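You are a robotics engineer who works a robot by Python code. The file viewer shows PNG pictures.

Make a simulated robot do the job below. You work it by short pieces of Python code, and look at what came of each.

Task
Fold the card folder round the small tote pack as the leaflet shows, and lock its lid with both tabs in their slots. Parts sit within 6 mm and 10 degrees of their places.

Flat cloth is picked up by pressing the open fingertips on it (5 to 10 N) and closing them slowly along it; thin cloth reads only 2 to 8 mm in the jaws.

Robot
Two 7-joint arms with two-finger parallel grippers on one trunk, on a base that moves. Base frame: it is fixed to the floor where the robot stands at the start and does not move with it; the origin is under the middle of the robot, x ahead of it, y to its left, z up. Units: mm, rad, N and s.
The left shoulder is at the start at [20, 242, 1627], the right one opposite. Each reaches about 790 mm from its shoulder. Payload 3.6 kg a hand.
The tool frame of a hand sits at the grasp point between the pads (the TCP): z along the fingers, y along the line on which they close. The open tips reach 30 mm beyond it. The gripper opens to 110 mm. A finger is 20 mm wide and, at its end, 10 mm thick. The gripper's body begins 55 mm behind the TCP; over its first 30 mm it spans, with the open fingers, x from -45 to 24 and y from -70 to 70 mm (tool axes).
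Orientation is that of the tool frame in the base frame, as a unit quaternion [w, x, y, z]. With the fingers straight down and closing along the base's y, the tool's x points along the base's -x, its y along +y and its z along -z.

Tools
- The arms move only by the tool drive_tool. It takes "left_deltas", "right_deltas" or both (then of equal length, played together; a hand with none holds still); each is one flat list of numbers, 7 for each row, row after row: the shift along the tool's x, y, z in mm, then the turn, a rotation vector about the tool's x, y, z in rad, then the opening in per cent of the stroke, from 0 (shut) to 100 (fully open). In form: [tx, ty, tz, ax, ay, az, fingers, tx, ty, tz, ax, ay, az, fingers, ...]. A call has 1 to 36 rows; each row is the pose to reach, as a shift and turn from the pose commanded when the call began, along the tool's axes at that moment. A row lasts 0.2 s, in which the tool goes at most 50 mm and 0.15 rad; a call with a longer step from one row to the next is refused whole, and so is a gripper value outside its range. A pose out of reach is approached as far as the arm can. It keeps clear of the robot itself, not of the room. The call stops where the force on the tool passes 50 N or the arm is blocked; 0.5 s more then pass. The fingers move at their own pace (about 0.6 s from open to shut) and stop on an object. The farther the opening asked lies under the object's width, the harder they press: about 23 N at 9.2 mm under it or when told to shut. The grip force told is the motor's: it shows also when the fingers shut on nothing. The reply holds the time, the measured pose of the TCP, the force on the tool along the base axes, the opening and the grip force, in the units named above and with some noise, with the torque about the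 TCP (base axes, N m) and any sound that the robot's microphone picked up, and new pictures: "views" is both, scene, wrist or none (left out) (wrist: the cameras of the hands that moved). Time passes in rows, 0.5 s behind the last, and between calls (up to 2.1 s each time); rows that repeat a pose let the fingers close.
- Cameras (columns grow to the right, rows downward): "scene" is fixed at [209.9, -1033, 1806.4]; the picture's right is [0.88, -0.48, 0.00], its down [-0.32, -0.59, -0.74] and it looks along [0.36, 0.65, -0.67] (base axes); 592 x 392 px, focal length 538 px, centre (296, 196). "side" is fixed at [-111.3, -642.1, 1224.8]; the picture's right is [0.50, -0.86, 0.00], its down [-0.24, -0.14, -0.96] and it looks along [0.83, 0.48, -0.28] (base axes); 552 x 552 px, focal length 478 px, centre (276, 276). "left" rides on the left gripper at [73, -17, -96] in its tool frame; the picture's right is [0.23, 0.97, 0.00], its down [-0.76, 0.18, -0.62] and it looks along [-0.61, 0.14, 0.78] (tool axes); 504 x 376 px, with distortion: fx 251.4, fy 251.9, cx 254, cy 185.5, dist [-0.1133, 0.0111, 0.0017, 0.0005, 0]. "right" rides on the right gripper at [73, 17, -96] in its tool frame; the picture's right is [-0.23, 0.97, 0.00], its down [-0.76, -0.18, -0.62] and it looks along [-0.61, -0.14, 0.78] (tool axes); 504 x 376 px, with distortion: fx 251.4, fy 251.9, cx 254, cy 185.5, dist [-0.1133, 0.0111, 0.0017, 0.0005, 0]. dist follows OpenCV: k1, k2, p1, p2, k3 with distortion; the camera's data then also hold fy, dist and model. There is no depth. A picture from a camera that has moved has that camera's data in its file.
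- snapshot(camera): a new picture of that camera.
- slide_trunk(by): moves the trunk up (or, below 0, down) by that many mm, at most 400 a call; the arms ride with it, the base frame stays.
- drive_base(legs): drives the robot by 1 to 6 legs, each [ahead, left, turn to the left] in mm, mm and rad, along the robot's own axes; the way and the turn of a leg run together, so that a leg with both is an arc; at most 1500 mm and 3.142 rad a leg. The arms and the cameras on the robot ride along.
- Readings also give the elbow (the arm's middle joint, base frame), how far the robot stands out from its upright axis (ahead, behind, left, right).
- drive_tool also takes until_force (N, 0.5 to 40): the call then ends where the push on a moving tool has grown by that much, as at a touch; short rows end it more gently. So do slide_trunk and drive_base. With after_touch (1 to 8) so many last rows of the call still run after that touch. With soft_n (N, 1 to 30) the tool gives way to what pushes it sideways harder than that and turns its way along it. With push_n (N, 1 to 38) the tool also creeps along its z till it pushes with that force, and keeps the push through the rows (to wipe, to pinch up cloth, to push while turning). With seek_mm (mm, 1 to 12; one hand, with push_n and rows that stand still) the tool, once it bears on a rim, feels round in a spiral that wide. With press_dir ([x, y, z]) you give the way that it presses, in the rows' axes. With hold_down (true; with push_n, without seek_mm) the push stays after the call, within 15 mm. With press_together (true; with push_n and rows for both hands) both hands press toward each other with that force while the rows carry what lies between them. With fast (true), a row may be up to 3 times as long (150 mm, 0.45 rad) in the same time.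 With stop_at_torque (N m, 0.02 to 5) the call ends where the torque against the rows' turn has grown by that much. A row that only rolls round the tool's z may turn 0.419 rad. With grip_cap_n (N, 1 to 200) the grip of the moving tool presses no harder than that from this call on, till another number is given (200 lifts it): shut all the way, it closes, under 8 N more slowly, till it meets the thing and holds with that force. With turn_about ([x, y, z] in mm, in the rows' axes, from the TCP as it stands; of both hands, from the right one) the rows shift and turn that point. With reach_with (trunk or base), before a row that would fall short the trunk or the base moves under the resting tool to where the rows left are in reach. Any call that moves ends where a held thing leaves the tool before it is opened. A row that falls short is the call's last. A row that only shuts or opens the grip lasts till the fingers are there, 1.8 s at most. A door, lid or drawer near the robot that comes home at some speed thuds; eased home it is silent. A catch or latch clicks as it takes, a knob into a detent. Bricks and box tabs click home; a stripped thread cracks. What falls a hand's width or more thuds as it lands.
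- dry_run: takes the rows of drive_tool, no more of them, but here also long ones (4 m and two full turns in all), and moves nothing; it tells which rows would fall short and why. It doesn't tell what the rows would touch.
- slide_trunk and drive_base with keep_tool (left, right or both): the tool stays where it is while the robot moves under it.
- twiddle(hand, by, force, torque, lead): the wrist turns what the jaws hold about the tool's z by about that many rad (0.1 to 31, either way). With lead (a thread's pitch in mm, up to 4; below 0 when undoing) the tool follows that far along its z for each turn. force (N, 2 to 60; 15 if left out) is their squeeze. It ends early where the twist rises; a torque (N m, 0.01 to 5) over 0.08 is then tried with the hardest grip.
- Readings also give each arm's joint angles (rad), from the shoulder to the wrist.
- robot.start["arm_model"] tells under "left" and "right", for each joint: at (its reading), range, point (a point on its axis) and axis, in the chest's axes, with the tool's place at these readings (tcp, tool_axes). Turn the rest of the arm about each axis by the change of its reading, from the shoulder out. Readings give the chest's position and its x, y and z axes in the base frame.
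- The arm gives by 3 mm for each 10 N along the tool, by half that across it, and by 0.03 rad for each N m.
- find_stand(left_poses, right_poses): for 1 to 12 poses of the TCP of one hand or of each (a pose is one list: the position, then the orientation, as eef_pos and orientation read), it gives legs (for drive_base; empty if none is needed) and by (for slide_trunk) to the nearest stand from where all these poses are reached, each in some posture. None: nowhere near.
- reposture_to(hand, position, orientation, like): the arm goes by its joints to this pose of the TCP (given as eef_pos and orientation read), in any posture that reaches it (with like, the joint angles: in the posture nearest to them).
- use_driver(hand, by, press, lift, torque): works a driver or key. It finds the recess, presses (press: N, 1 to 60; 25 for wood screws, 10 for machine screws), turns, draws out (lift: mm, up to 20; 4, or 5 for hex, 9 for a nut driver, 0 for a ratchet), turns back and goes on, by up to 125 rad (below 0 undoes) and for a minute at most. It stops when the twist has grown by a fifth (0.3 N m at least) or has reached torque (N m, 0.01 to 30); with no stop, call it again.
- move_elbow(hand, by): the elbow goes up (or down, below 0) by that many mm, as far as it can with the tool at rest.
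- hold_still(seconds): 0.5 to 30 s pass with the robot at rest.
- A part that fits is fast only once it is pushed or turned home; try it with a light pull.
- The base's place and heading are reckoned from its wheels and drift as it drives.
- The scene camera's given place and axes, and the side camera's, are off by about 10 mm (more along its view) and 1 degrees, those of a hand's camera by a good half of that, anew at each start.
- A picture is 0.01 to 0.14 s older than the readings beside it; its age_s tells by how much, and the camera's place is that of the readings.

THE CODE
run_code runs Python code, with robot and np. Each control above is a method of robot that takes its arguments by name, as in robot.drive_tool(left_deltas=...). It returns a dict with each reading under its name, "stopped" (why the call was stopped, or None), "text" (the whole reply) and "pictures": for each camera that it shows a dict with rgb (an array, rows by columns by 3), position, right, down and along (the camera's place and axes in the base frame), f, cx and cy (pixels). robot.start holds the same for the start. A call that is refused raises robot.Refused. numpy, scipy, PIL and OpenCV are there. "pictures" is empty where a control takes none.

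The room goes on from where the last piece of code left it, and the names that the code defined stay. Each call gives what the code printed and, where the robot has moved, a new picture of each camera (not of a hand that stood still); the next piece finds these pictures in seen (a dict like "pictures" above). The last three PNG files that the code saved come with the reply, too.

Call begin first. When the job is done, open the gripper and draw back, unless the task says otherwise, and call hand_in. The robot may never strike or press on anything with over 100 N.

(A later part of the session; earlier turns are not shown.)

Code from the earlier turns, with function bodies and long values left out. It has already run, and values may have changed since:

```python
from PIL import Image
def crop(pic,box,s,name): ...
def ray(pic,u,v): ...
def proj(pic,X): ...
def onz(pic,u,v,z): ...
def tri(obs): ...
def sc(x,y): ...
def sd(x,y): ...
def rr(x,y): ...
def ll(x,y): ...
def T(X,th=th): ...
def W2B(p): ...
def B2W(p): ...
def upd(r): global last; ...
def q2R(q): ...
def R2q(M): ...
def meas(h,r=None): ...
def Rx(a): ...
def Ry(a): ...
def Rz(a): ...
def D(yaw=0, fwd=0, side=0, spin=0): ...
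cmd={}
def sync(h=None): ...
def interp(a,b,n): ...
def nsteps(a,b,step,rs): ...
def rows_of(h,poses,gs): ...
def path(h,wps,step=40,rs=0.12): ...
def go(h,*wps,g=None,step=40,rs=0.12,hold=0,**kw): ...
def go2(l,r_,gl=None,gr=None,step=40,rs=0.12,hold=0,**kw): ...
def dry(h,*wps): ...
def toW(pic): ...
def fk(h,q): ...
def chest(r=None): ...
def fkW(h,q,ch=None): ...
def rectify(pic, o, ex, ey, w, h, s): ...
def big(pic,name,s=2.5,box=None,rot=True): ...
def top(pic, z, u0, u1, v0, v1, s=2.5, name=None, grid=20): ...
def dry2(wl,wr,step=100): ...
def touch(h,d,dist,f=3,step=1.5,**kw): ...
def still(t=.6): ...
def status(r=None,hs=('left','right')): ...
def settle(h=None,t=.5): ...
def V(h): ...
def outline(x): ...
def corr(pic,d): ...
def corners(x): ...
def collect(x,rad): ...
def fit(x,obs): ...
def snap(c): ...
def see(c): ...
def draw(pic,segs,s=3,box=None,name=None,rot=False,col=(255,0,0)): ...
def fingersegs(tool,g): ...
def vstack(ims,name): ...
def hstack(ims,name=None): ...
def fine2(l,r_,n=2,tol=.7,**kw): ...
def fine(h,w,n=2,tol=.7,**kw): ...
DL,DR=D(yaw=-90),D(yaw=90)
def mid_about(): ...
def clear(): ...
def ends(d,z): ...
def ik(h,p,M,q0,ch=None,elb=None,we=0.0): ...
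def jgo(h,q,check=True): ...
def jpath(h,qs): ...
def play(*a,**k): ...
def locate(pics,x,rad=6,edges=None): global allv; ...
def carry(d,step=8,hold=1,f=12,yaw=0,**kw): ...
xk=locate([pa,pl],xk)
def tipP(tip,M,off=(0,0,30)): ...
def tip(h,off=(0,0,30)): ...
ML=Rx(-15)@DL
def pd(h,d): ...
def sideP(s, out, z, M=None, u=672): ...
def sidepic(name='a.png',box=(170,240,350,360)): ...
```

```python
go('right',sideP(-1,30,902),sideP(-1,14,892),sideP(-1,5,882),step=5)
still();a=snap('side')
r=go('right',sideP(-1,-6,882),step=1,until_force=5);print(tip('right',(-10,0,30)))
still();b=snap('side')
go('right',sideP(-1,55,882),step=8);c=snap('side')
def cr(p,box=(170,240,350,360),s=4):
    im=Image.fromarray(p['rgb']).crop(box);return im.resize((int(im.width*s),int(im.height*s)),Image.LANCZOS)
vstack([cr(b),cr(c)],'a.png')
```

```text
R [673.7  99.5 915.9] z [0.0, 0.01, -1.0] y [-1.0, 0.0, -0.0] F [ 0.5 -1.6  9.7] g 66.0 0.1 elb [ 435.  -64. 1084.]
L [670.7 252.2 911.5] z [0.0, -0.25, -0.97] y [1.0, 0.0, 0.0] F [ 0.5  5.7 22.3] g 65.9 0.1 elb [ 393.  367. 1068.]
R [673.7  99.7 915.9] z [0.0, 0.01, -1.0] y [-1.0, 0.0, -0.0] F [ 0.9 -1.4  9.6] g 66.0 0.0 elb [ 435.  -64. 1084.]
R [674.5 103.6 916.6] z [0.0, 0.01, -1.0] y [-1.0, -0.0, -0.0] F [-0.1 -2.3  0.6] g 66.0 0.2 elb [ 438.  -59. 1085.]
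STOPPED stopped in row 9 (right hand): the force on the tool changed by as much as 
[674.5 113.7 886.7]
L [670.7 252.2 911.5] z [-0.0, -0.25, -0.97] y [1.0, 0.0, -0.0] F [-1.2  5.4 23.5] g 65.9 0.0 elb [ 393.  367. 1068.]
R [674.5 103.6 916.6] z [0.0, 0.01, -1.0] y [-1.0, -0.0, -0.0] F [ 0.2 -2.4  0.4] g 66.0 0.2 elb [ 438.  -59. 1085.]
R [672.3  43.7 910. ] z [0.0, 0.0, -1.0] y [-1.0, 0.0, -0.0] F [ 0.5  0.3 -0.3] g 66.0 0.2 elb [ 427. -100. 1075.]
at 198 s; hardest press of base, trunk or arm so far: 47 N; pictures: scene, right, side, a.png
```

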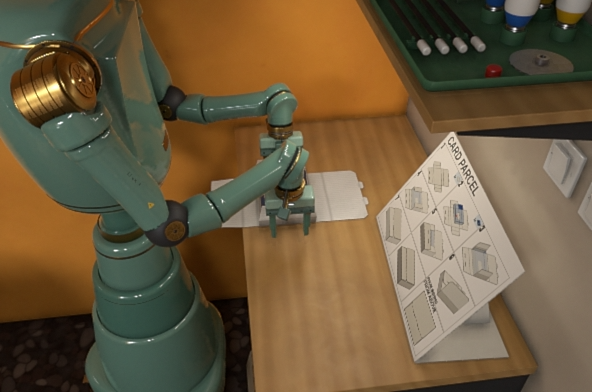

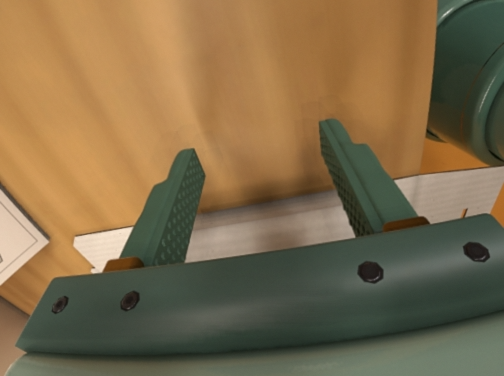

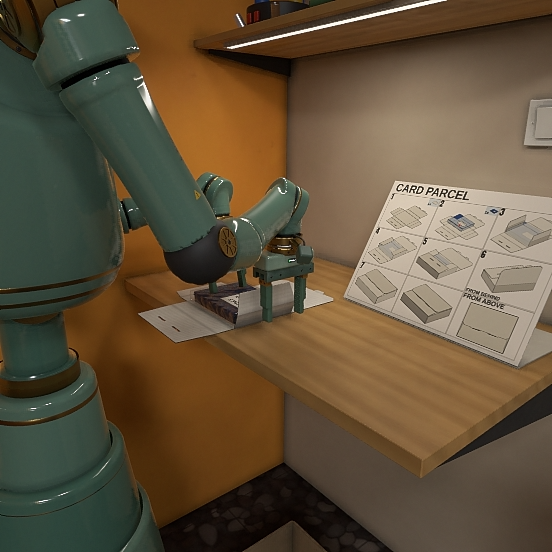

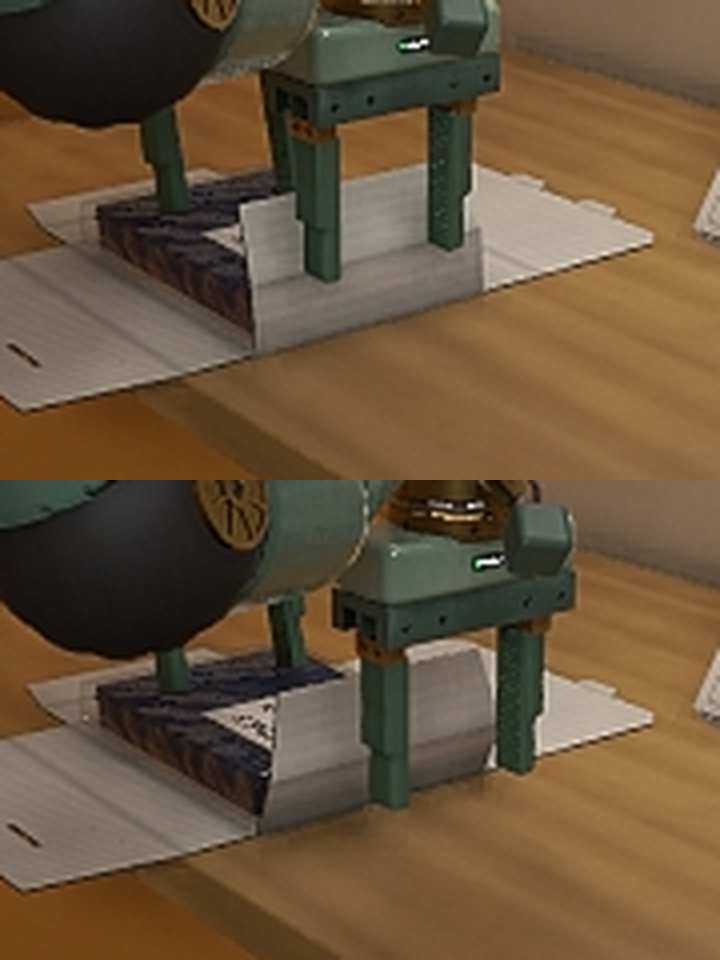

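```python
def onu(pic,x,y,u):
    o,d=ray(pic,x,y);return o+d*(u-o[0])/d[0]
def onv(pic,x,y,v):
    o,d=ray(pic,x,y);return o+d*(v-o[1])/d[1]
def model(x,ang,t=3):
    # ang: dict R1,R2,L1,L2,F1,F2,B1,B2,T (deg); returns panels as outer-face polygons
    u0,v0,yw=x[:3];a,b=74.2,99;out={}
    def chain(o,e,w,specs,angs,nm):
        o=np.array(o,float);e=np.array(e,float);w=np.array(w,float);A=0
        for (ln,w0,w1),an,n in zip(specs,angs,nm):
            A+=np.radians(an);d=e*np.cos(A)+np.array([0,0,np.sin(A)]);nr=e*np.sin(A)+np.array([0,0,-np.cos(A)])
            out[n]=(np.array([o+w*w0,o+d*ln+w*w1,o+d*ln-w*w1,o-w*w0]),nr,o.copy(),d);o=o+d*ln
    g=lambda k:ang.get(k,0)
    chain([0,-b,0],[0,-1,0],[1,0,0],[(35.6,72.5,72.5),(42,72.5,62.3)],[g('R1'),g('R2')],['R1','R2'])
    chain([0,b,0],[0,1,0],[1,0,0],[(35.6,72.5,72.5),(42,72.5,62.3)],[g('L1'),g('L2')],['L1','L2'])
    chain([-a,0,0],[-1,0,0],[0,1,0],[(38.5,b,b),(81.5,b,b-7.3)],[g('F1'),g('F2')],['F1','F2'])
    chain([a,0,0],[1,0,0],[0,1,0],[(40,b,b),(96,b,b),(11,48.5,45)],[g('B1'),g('B2'),g('T')],['B1','B2','T'])
    M=Rz(yw);c=np.array([u0,v0,853])
    return {k:((P_+n*t)@M.T+c,M@n,M@o+c,M@d) for k,(P_,n,o,d) in out.items()}
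def msegs(x,ang,keys=None,t=3):
    S=[]
    for k,(Q,n,o,d) in model(x,ang,t).items():
        if keys is None or k in keys: S+=[(Q[i],Q[(i+1)%4]) for i in range(4)]
    return S
for pic,ps in((b,[(244,203),(253,288),(257,352)]),(c,[(279,211),(270,295),(260,352)])):
    print([onu(pic,170+x/4-.5,240+y/4-.5,u) for (x,y),u in zip(ps,(609.5,599.5,599.5))])
draw(c,msegs(xk,dict(R1=68,R2=14),['R1','R2','F1','F2']),6,(190,260,320,350),'a.png')
```

```text
[array([609.5, 135.5, 923.2]), array([599.5, 112.8, 887.4]), array([599.5, 110.5, 854.2])]
[array([609.5, 103.4, 927.8]), array([599.5,  97.4, 888.6]), array([599.5, 107.7, 855.2])]
at 198 s; hardest press of base, trunk or arm so far: 47 N; pictures: a.png
```

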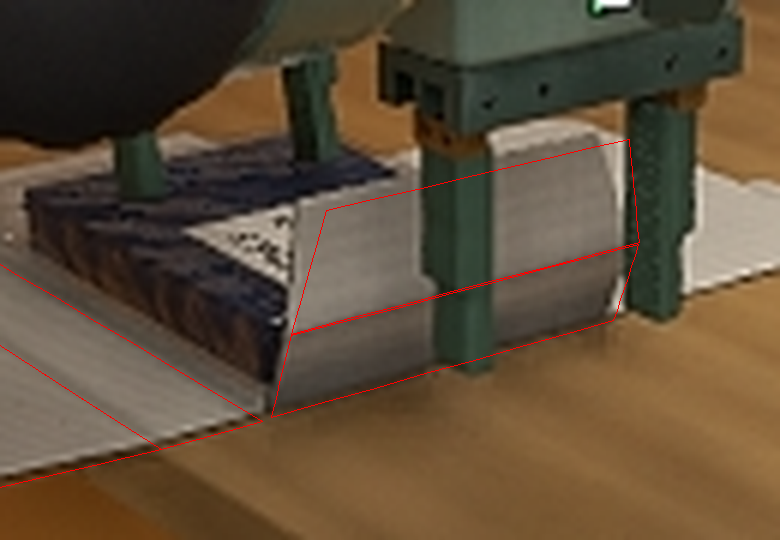

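```python
settle()
go2(tipP([672,260,935],ML),([672,44,975],DR),step=15,quiet=True)
r=upd(robot.drive_base(legs=[[0,-30,0]]));sync()
MR=Rx(18)@DR
go2(([672,330,960],DL),([672,100,985],MR),step=20);clear()
go2(([672,402,930],DL),tipP([672,175,935],MR),step=20);clear();settle()
pl=snap('left');xk2=locate([pl],xk,edges=range(0,11))
top(pl,853,570,780,280,420,4,'a.png',grid=10)
```

```text
L [671.5 329.6 964.3] z [0.0, 0.01, -1.0] y [1.0, -0.0, 0.0] F [ 0.  -0.9 -0.2] g 66.1 0.1 elb [ 413.  427. 1075.]
R [670.7  96.4 986.9] z [-0.0, 0.31, -0.95] y [-1.0, -0.0, 0.0] F [-0.1  0.4  0.3] g 66.0 0.2 elb [ 427.  -94. 1081.]
left elbow rel [ 144.  289. -285.] dist 323 | right elbow rel [ 159. -231. -279.] dist 280 | base [254. 140.] wall gap 75
L [669.7 400.8 931.6] z [0.0, 0.0, -1.0] y [1.0, -0.0, 0.0] F [-0.3 -0.6  0. ] g 66.1 0.1 elb [ 388.  442. 1069.]
R [670.9 162.9 964.6] z [0.0, 0.31, -0.95] y [-1.0, 0.0, -0.0] F [-0.4  0.4 -0.1] g 66.0 0.0 elb [ 432.  -51. 1091.]
left elbow rel [ 120.  304. -291.] dist 327 | right elbow rel [ 164. -189. -269.] dist 250 | base [254. 140.] wall gap 61
card [670.6 209.7  -0. ] n 27 med res 0.13
at 205 s; hardest press of base, trunk or arm so far: 47 N; pictures: scene, right, left, side, a.png
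```

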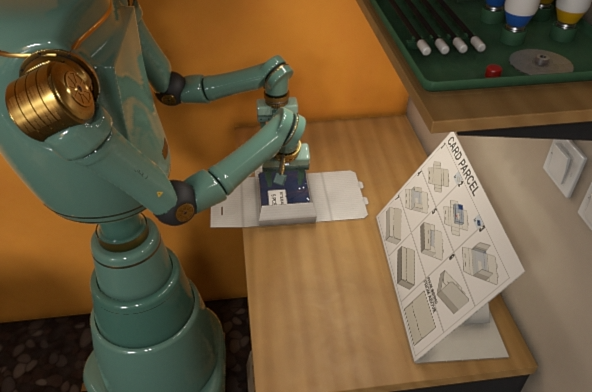

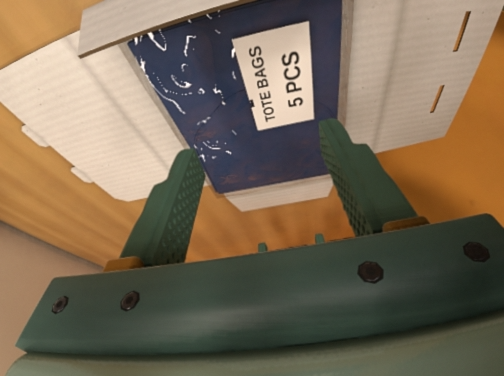

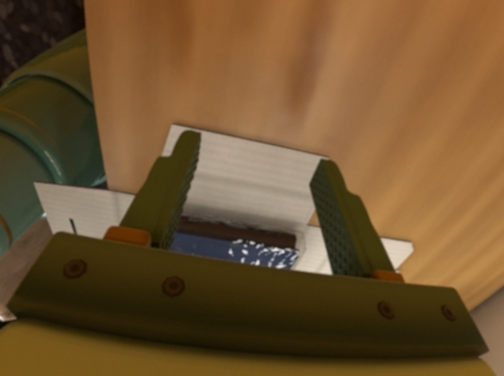

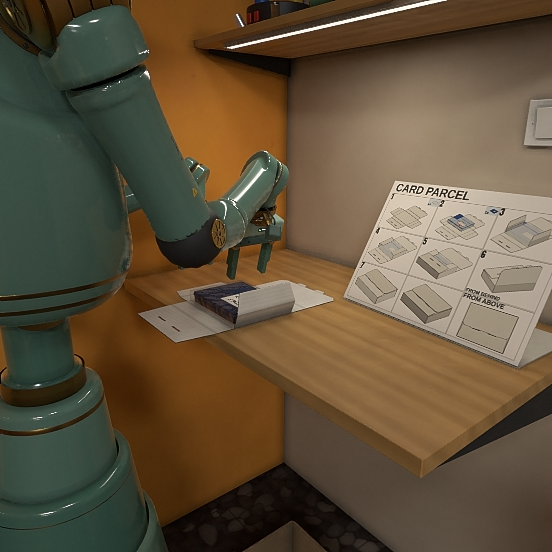

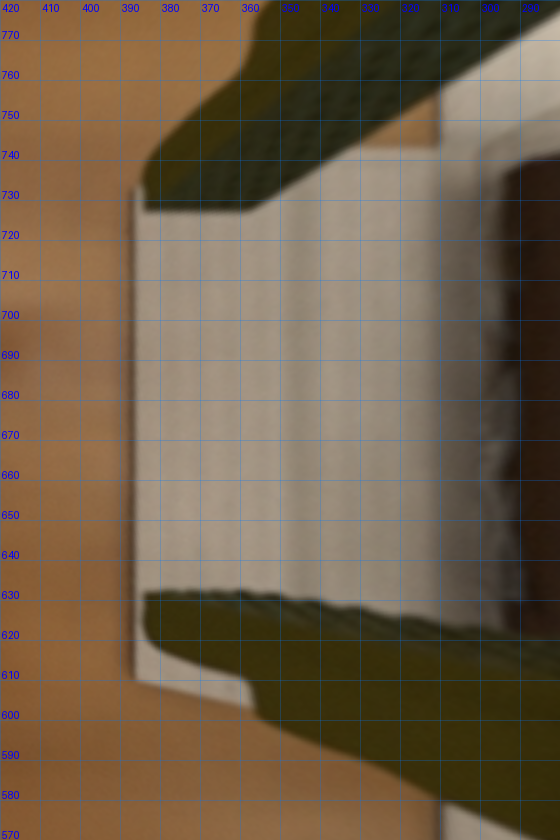

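```python
xk=xk2
go2(([671,402,892],DL),tipP([671,168,895],MR),step=12);settle()
go('right',cmd['right'][0]+[0,0,-20],step=2,until_force=4)
r=play(Rr=[cmd['right']]*6,push_n=22,hold_down=True);clear()
fine('left',(np.array([671,402,885.]),DL),n=1)
touch('left',[0,0,-1],9,2.5,.7)
r=play(L=[cmd['left']]*14,push_n=8,press_dir=pd('left',[0,-1,0]))
r=go('left',cmd['left'][0]+[0,0,5],step=1,hold=2,push_n=8,press_dir=pd('left',[0,-1,0]))
if B2W(r['left_wrist_force'])[1]>4:
    r=go('left',cmd['left'][0]+[0,0,6],step=1.5,push_n=7,press_dir=pd('left',[0,-1,0]))
still();print(tip('left',(-10,0,30)))
```

```text
L [672.8 403.  892.5] z [-0.0, -0.0, -1.0] y [1.0, 0.0, -0.0] F [ 0.8 -0.4  1.3] g 66.1 0.0 elb [ 384.  409. 1065.]
R [672.9 157.7 922.5] z [-0.0, 0.31, -0.95] y [-1.0, 0.0, 0.0] F [-1.2  0.2  0. ] g 66.0 0.0 elb [ 432.  -61. 1087.]
R [671.1 158.6 911.4] z [-0.0, 0.31, -0.95] y [-1.0, -0.0, 0.0] F [-0.2 -0.5  1.8] g 65.7 0.0 elb [ 432.  -60. 1086.]
STOPPED stopped in row 9 (right hand): the force on the tool changed by as much as 
R [672.5 159.6 910.5] z [0.0, 0.31, -0.95] y [-1.0, 0.0, -0.0] F [-1.4 -6.  21.4] g 65.8 0.0 elb [ 434.  -61. 1086.]
left elbow rel [ 115.  274. -296.] dist 297 | right elbow rel [ 167. -198. -276.] dist 259 | base [254. 140.] wall gap 59
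L [671.4 403.  884.8] z [-0.0, -0.0, -1.0] y [1.0, 0.0, -0.0] F [-0.5 -0.2  0.6] g 66.1 0.1 elb [ 382.  404. 1063.]
L [671.5 403.3 880.4] z [-0.0, -0.0, -1.0] y [1.0, 0.0, -0.0] F [-0.3 -0.5  0.9] g 66.1 0.0 elb [ 385.  403. 1063.]
STOPPED stopped in row 9 (left hand): the force on the tool changed by as much as w
L [671.7 396.1 879.8] z [-0.0, 0.01, -1.0] y [1.0, 0.0, -0.0] F [-0.8  5.4 -0.6] g 66.1 0.1 elb [ 383.  398. 1067.]
L [672.4 395.7 884.8] z [-0.0, 0.01, -1.0] y [1.0, 0.0, -0.0] F [-0.7  9.  -1.3] g 66.1 0.2 elb [ 383.  403. 1065.]
L [671.5 395.6 890.9] z [0.0, 0.0, -1.0] y [1.0, 0.0, 0.0] F [-0.6  7.7  0.2] g 66.1 0.1 elb [ 383.  400. 1064.]
L [671.5 395.6 891. ] z [0.0, 0.0, -1.0] y [1.0, 0.0, 0.0] F [0.  7.8 1. ] g 66.1 0.1 elb [ 383.  400. 1064.]
R [672.6 161.4 910.7] z [0.0, 0.31, -0.95] y [-1.0, 0.0, -0.0] F [-0.9 -5.8 20.6] g 65.8 0.0 elb [ 435.  -58. 1086.]
[671.5 385.8 861. ]
at 222 s; hardest press of base, trunk or arm so far: 47 N; pictures: scene, right, left, side
```

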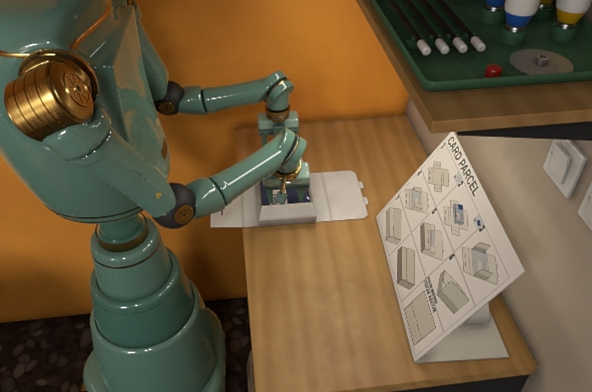

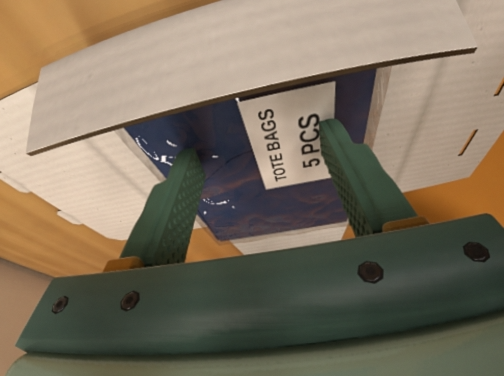

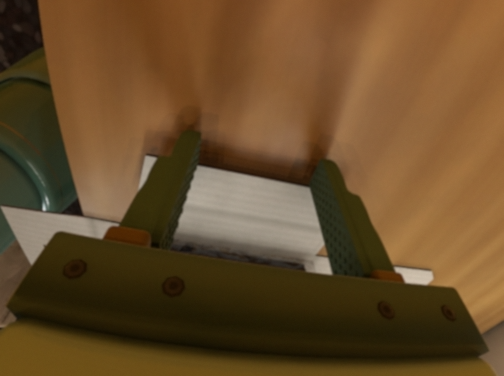

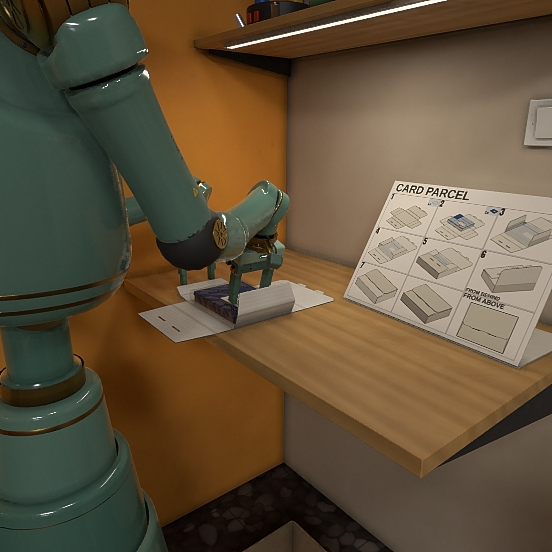

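```python
U=xk[0]
go('left',*[sideP(1,r_*np.cos(np.radians(a)),849.5+r_*np.sin(np.radians(a)),u=U) for a,r_ in((15,76.5),(25,76),(35,75.5),(45,75))],step=5)
go('left',sideP(1,18,902,u=U),step=5);clear()
go('left',sideP(1,42,900,u=U),sideP(1,42,878,u=U),step=8);settle('left')
go('left',sideP(1,10,879,u=U),step=5);settle('left')
r=go('left',sideP(1,-6,880,u=U),step=1,until_force=5);print(tip('left',(-10,0,30)))
still();b=snap('side');sidepic()
```

```text
L [669.8 367.7 932.2] z [0.0, -0.0, -1.0] y [1.0, -0.0, 0.0] F [1.  2.  0.6] g 66.3 1.3 elb [ 391.  408. 1066.]
L [672.6 333.4 933.4] z [-0.0, 0.0, -1.0] y [1.0, -0.0, -0.0] F [-0.8  1.7  0. ] g 66.0 0.1 elb [ 396.  391. 1065.]
left elbow rel [ 128.  254. -296.] dist 285 | right elbow rel [ 164. -197. -274.] dist 256 | base [254. 140.] wall gap 118
L [669.8 356.4 908.3] z [0.0, -0.0, -1.0] y [1.0, -0.0, 0.0] F [0.8 2.3 1.8] g 66.0 0.1 elb [ 389.  389. 1062.]
L [671.  330.1 908.6] z [0.0, 0.0, -1.0] y [1.0, -0.0, 0.0] F [1.2 2.3 0.9] g 66.0 0.3 elb [ 389.  372. 1062.]
L [671.6 319.1 909.4] z [-0.01, 0.0, -1.0] y [1.0, 0.0, -0.01] F [ 0.3  2.5 -0.2] g 66.0 0.0 elb [ 388.  367. 1066.]
STOPPED stopped in row 16 (left hand): the force on the tool changed by as much as 
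[671.5 309.2 879.4]
L [671.6 319.1 909.4] z [-0.01, 0.0, -1.0] y [1.0, 0.0, -0.01] F [-0.   2.4  0.3] g 66.0 0.1 elb [ 388.  367. 1066.]
R [672.7 162.  910.6] z [0.0, 0.31, -0.95] y [-1.0, 0.0, -0.0] F [-2.1 -4.9 22.6] g 65.8 0.1 elb [ 434.  -57. 1088.]
at 235 s; hardest press of base, trunk or arm so far: 47 N; pictures: scene, left, side, a.png
```

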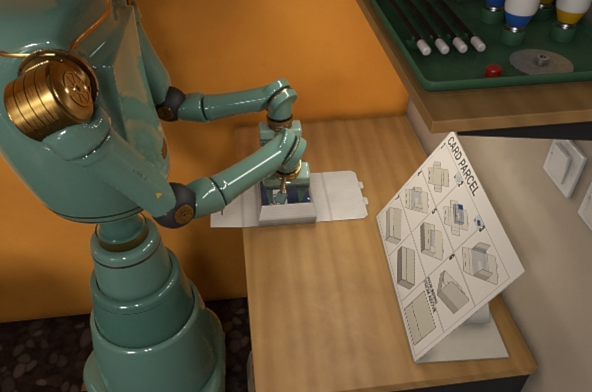

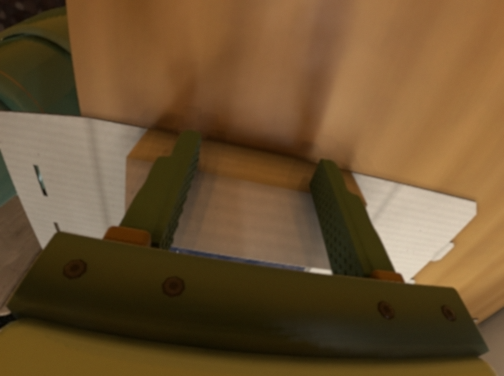

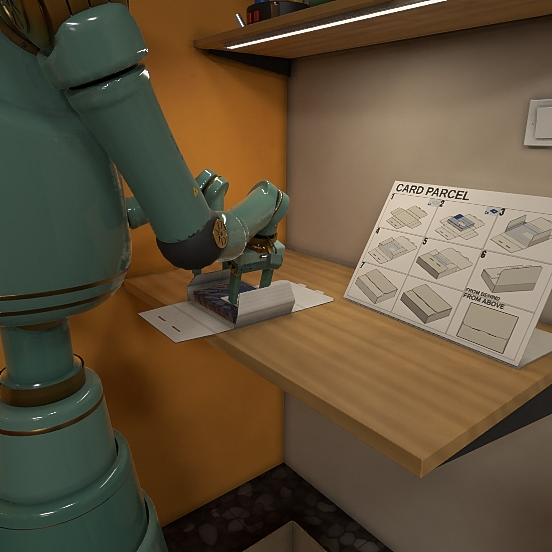

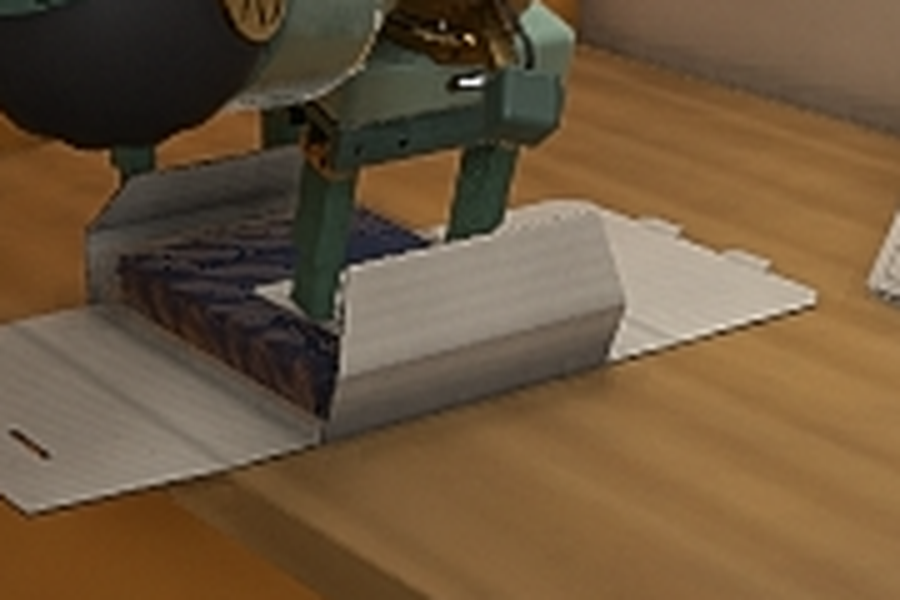

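```python
settle()
go('right',tipP([671,168,945],MR),step=12,quiet=True)
go('right',sideP(-1,40,945,u=U),step=15,quiet=True)
go('right',sideP(-1,40,880,u=U),step=15,quiet=True);settle()
go('right',sideP(-1,8,879,u=U),step=6);settle();clear()
r=play([cmd['left']]*12,[cmd['right']]*12,push_n=8,press_together=True,turn_about=mid_about())
print(tip('left',(-10,0,30)),tip('right',(-10,0,30)));sidepic()
```

```text
R [670.6  93.7 909.4] z [-0.0, -0.0, -1.0] y [-1.0, 0.0, 0.0] F [-0.8 -0.7 -0.3] g 66.1 0.0 elb [ 440.  -79. 1091.]
left elbow rel [ 120.  231. -298.] dist 260 | right elbow rel [ 169. -216. -271.] dist 274 | base [254. 140.] wall gap 127
L [671.4 312.2 907.1] z [-0.0, 0.01, -1.0] y [1.0, -0.0, -0.0] F [-0.8  7.8  2.7] g 66.1 0.0 elb [ 393.  365. 1068.]
R [670.2  98.8 908.1] z [-0.0, -0.01, -1.0] y [-1.0, 0.0, 0.0] F [-0.7 -7.9  2.7] g 66.1 0.0 elb [ 439.  -76. 1089.]
[671.3 302.4 877. ] [670.1 108.6 878. ]
at 246 s; hardest press of base, trunk or arm so far: 47 N; pictures: scene, right, left, side, a.png
```

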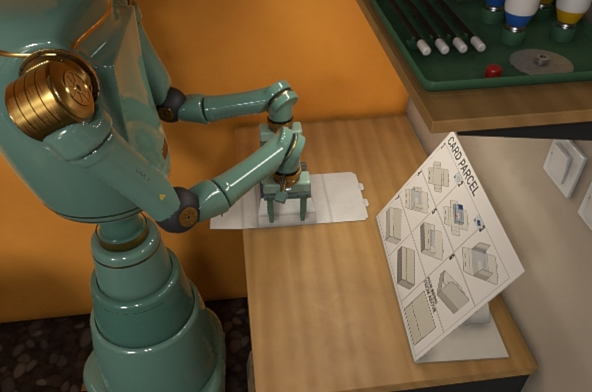

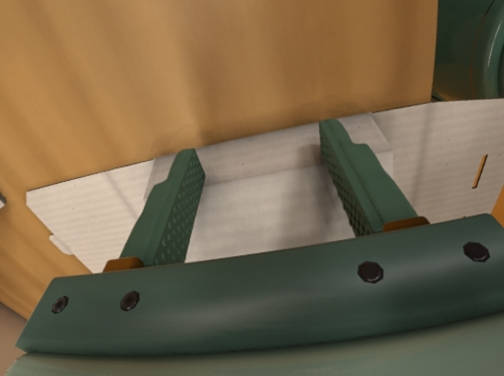

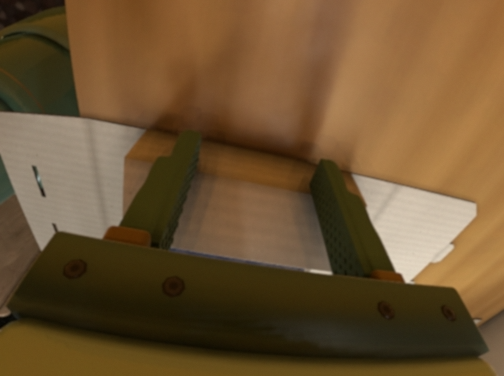

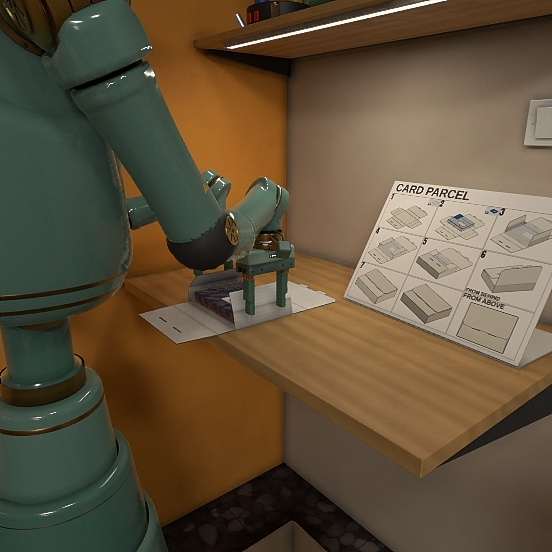

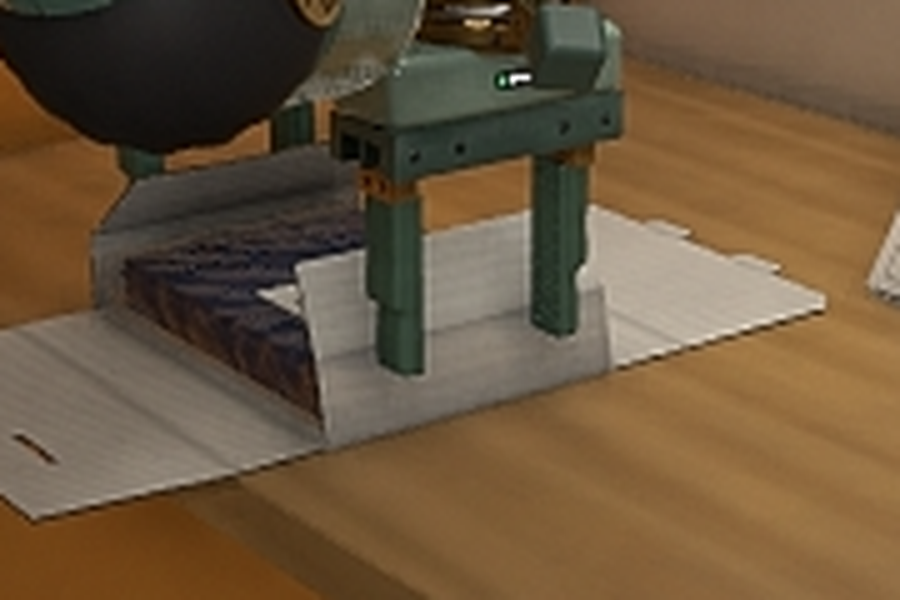

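```python
flat=[0,1,2,8,9,10,11,12,13,19,20,21]
settle();xk=locate([snap('left'),snap('right')],np.r_[671,205.5,0,xk[3:]],edges=flat);U=xk[0]
def both(out,z,**k): return go2(sideP(1,out,z,u=U),sideP(-1,out,z,u=U),**k)
both(10,880,step=4,quiet=True);both(10,903,step=8,quiet=True);settle()
both(-12,902,step=5,quiet=True);both(-26,898,step=4);settle()
r=both(-26,880,step=1.2,until_force=6)
print(tip('left',(-10,0,30)),tip('right',(-10,0,30)));still();sidepic()
```

```text
card [669.8 202.9  -0.1] n 46 med res 0.33
L [670.9 284.6 929.5] z [-0.01, -0.0, -1.0] y [1.0, 0.0, -0.01] F [-0.1  0.8  1.5] g 66.0 0.1 elb [ 394.  357. 1068.]
R [668.3 119.8 929.5] z [0.0, -0.0, -1.0] y [-1.0, 0.0, -0.0] F [-0.4 -1.6 -0.3] g 65.9 0.1 elb [ 442.  -61. 1093.]
L [669.9 285.3 918.5] z [-0.0, -0.0, -1.0] y [1.0, -0.0, -0.0] F [ 1.4 -0.6  1.3] g 66.0 0.1 elb [ 387.  352. 1067.]
R [669.  120.7 918.1] z [0.0, 0.0, -1.0] y [-1.0, 0.0, -0.0] F [-0.6  0.5  2.6] g 65.8 0.0 elb [ 445.  -59. 1094.]
STOPPED stopped in row 12 (left hand): the force on the tool changed by as much as 
[669.8 275.3 888.5] [669.  130.8 888.1]
L [669.7 285.4 918.5] z [-0.0, -0.0, -1.0] y [1.0, -0.0, -0.0] F [ 1.9 -0.1  1.6] g 66.0 0.1 elb [ 387.  352. 1067.]
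R [669.  120.5 918.1] z [0.0, 0.0, -1.0] y [-1.0, 0.0, -0.0] F [-0.6  0.7  2.4] g 65.8 0.1 elb [ 443.  -61. 1091.]
at 256 s; hardest press of base, trunk or arm so far: 47 N; pictures: scene, right, left, side, a.png
```

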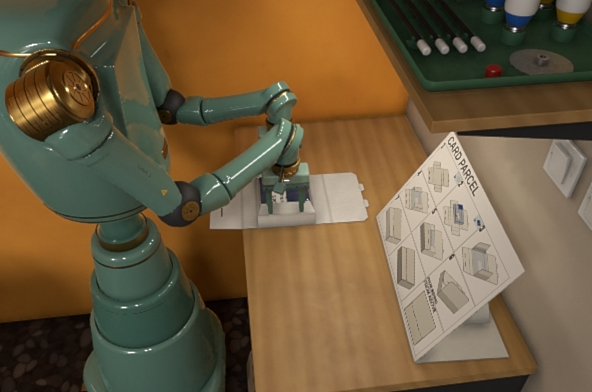

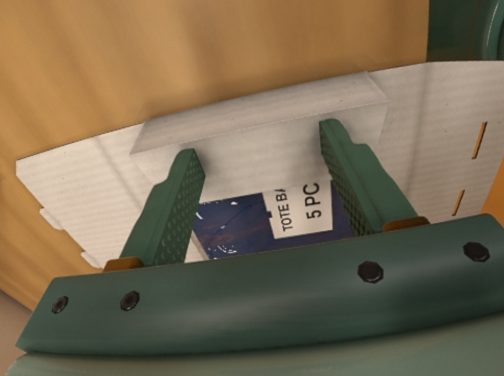

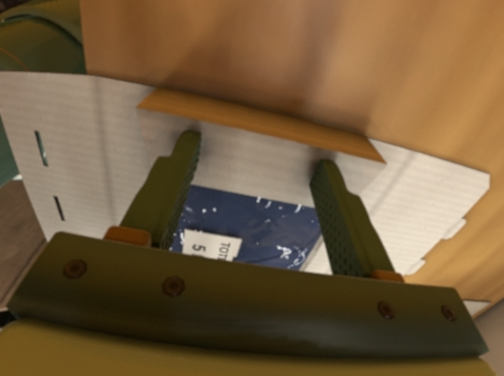

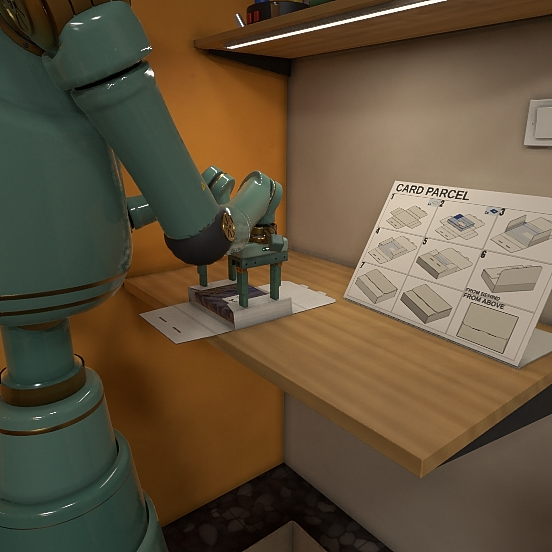

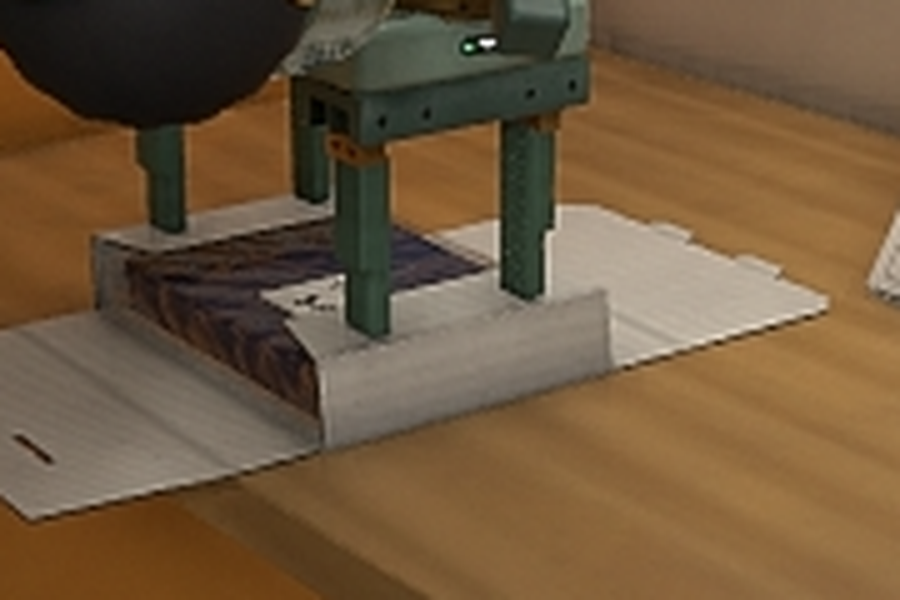

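```python
upd(robot.hold_still(seconds=2));sync()
both(-20,905,step=4,quiet=True);both(5,940,step=10,quiet=True)
go2(([640,330,985],D(yaw=-50,fwd=10)),([640,60,985],D(yaw=50,fwd=10)),step=20);clear();settle()
c=snap('side');pa=snap('right');pl=snap('left')
draw(c,msegs(xk,dict(R1=78,R2=72,L1=78,L2=72),['R1','R2','L1','L2']),6,(170,260,320,350),'a.png')
```

```text
L [638.8 330.8 985.6] z [0.11, -0.14, -0.98] y [0.77, 0.64, -0.0] F [ 0.1  0.9 -0.3] g 66.1 0.1 elb [ 352.  350. 1057.]
R [640.9  59.1 985.1] z [0.11, 0.14, -0.98] y [-0.77, 0.64, 0.0] F [ 0.  -0.3 -0.3] g 65.7 0.0 elb [ 368.  -61. 1064.]
left elbow rel [  82.  213. -305.] dist 228 | right elbow rel [  98. -198. -299.] dist 221 | base [254. 140.] wall gap 127
at 263 s; hardest press of base, trunk or arm so far: 47 N; pictures: scene, right, left, side, a.png
```

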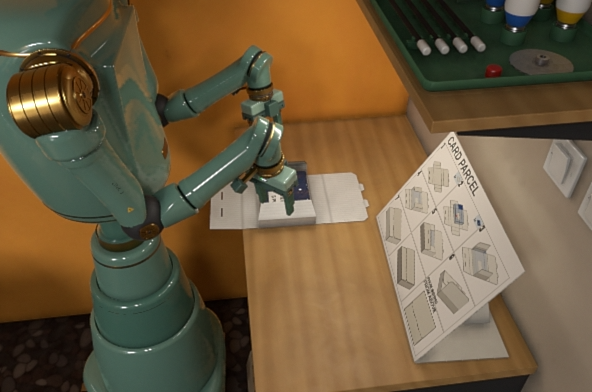

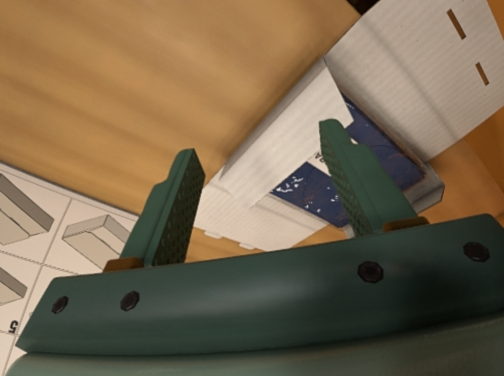

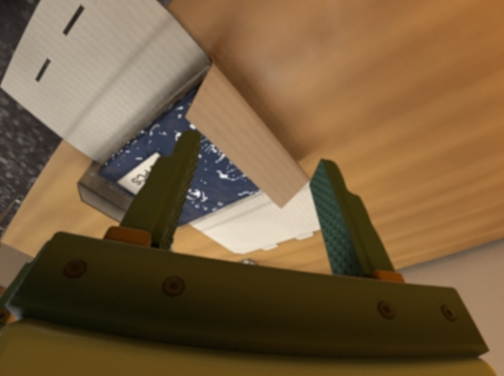

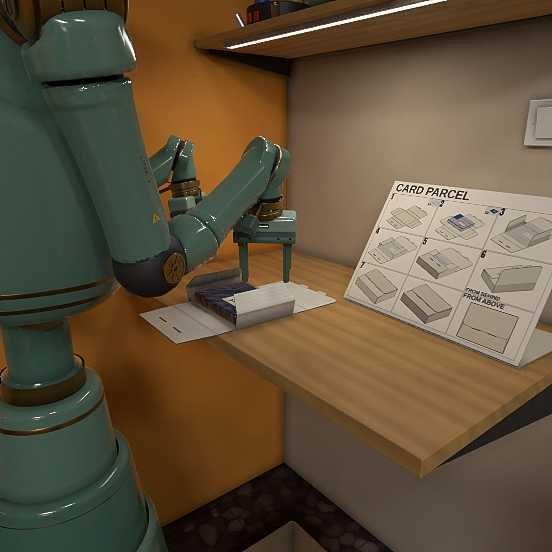

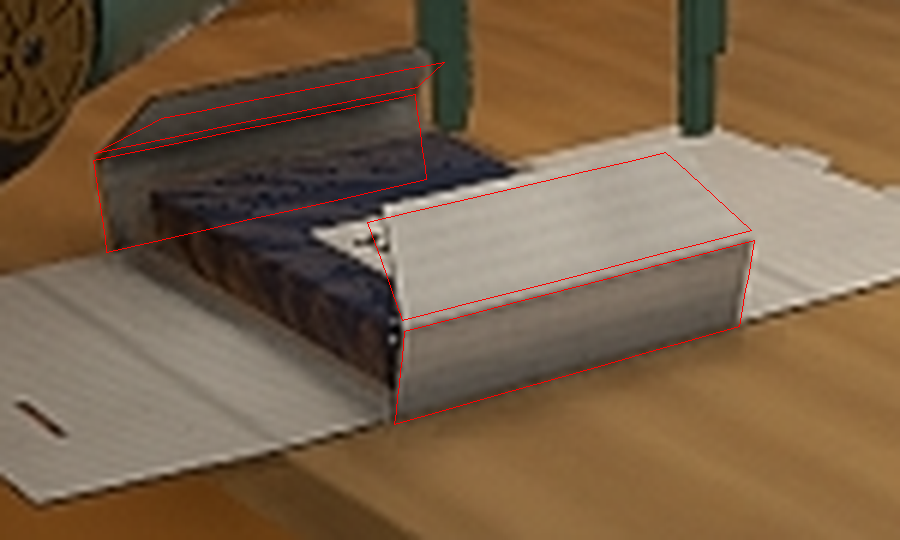

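```python
TL,TR=Rx(-15)@DL,Rx(15)@DR
def oP(s,out,z): return tipP([U,xk[1]+s*(99+out),z],TL if s>0 else TR,(10,0,30))
def both2(out,z,**k): return go2(oP(1,out,z),oP(-1,out,z),**k)
both2(15,940,step=20);settle();both2(10,915,step=10,quiet=True);settle()
both2(-15,903,step=5,quiet=True);both2(-28,895,step=4);settle();clear()
both2(-28,880,step=1.2,until_force=7)
print(tip('left',(10,0,30)),tip('right',(10,0,30)))
play([cmd['left']]*5,[cmd['right']]*5,push_n=9,press_dir=pd('left',[0,0,-1]))
a=snap('side')
go2(cmd['left'][0]+[0,11,0],cmd['right'][0]+[0,-11,0],step=1.5,hold=2,push_n=9,press_dir=pd('left',[0,0,-1]))
print(tip('left',(10,0,30)),tip('right',(10,0,30)))
b=snap('side');vstack([cr(a,s=5),cr(b,s=5)],'a.png')
```

```text
L [669.6 315.5 968.1] z [-0.0, -0.26, -0.97] y [1.0, -0.0, -0.0] F [0.7 0.4 0.1] g 66.1 0.1 elb [ 395.  386. 1065.]
R [669.7  90.8 970.7] z [0.01, 0.25, -0.97] y [-1.0, -0.0, -0.01] F [-0.  -0.8  0.2] g 65.7 0.1 elb [ 424.  -90. 1080.]
L [671.1 272.1 927.8] z [-0.0, -0.26, -0.97] y [1.0, -0.0, -0.0] F [-0.   0.5  0.2] g 66.1 0.6 elb [ 386.  332. 1066.]
R [671.4 134.5 929.3] z [0.0, 0.25, -0.97] y [-1.0, 0.0, 0.0] F [0.  0.2 0.1] g 65.7 0.7 elb [ 428.  -65. 1085.]
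left elbow rel [ 116.  195. -296.] dist 227 | right elbow rel [ 160. -207. -279.] dist 262 | base [254. 140.] wall gap 125
L [668.4 274.8 914.3] z [-0.0, -0.26, -0.96] y [1.0, 0.0, -0.0] F [ 1.  -0.2  1.3] g 66.4 0.6 elb [ 383.  335. 1066.]
R [670.1 134.8 916.6] z [-0.0, 0.26, -0.97] y [-1.0, -0.0, 0.0] F [-1.7  0.4  2.7] g 65.8 0.1 elb [ 426.  -70. 1083.]
STOPPED stopped in row 15 (right hand): the force on the tool changed by as much as
[668.3 276.5 882.7] [670.  132.8 885. ]
L [668.3 274.8 913.9] z [0.0, -0.26, -0.97] y [1.0, -0.0, 0.0] F [-0.3  0.4  8.6] g 66.3 0.1 elb [ 382.  335. 1062.]
R [670.2 135.  916.3] z [-0.0, 0.25, -0.97] y [-1.0, -0.0, 0.0] F [-0.5 -0.1  8.4] g 65.8 0.1 elb [ 426.  -70. 1083.]
L [668.1 283.5 915.3] z [0.0, -0.27, -0.96] y [1.0, 0.0, 0.0] F [-0.  -0.2  8.7] g 66.3 0.1 elb [ 384.  340. 1068.]
R [671.  122.  914.3] z [-0.0, 0.26, -0.97] y [-1.0, -0.0, 0.0] F [-3.3  1.3  9.5] g 65.8 0.1 elb [ 425.  -78. 1080.]
[668.2 285.2 883.7] [671.  120.2 882.7]
at 277 s; hardest press of base, trunk or arm so far: 47 N; pictures: scene, right, left, side, a.png
```

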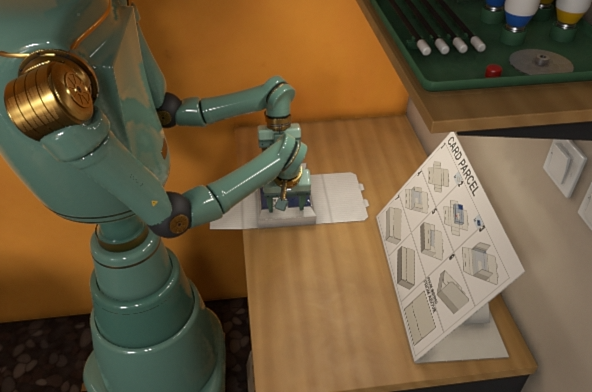

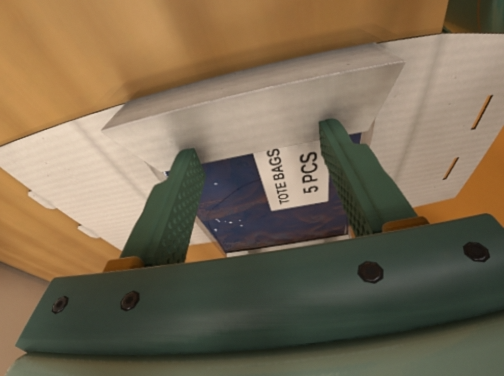

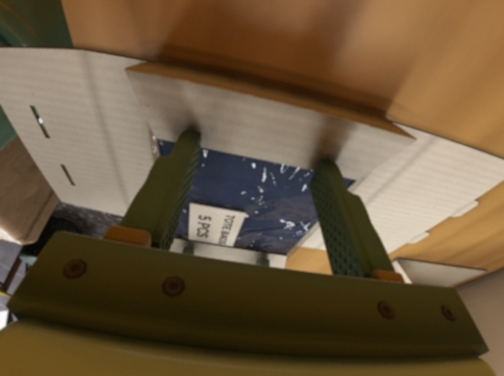

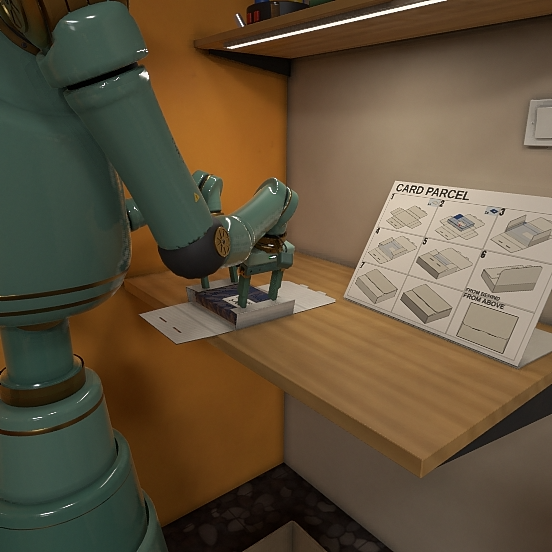

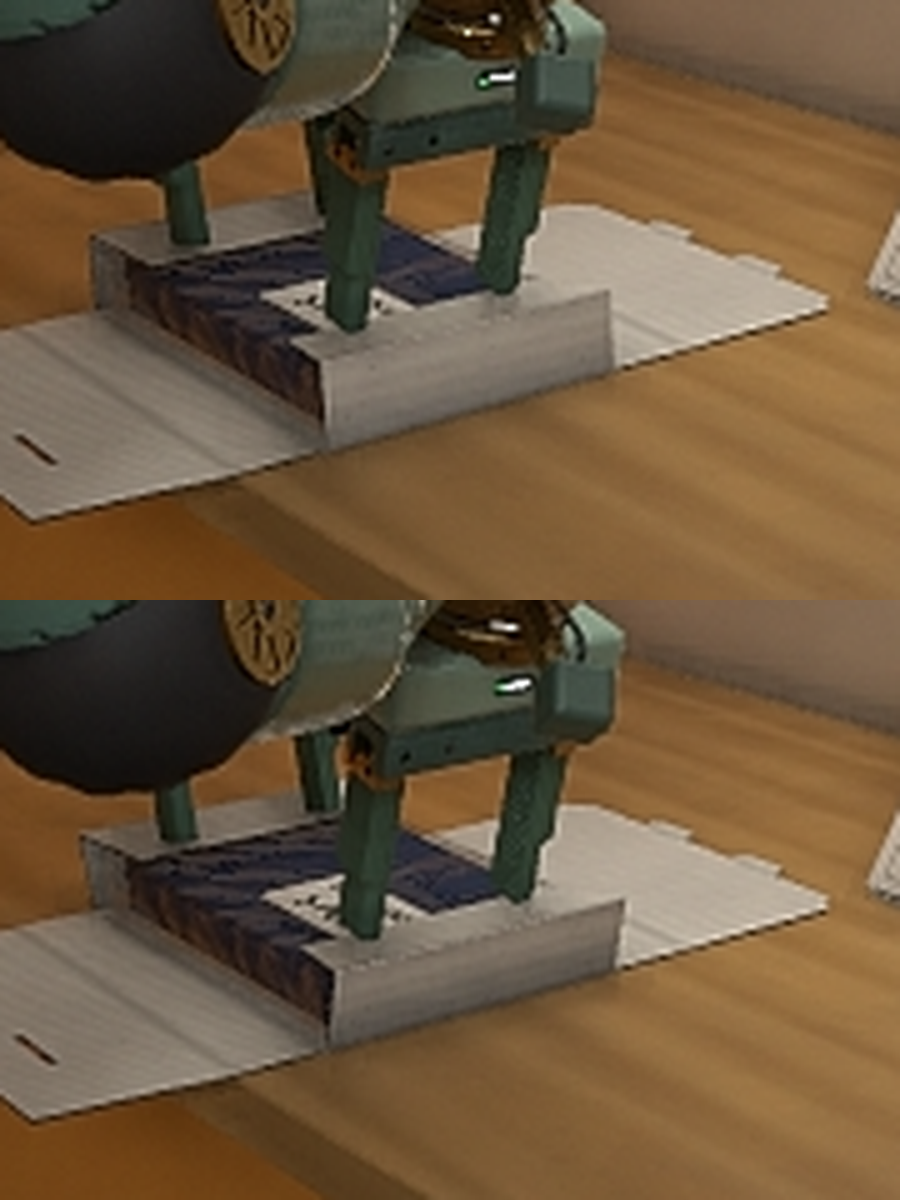

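```python
upd(robot.hold_still(seconds=1.5));sync()
both2(-20,905,step=4,quiet=True)
both2(10,945,step=12,quiet=True);settle()
c=snap('side')
draw(c,msegs(xk,dict(R1=77,R2=85,L1=77,L2=85),['R1','R2','L1','L2']),6,(170,260,320,350),'a.png')
```

```text
at 282 s; hardest press of base, trunk or arm so far: 47 N; pictures: scene, right, left, side, a.png
```

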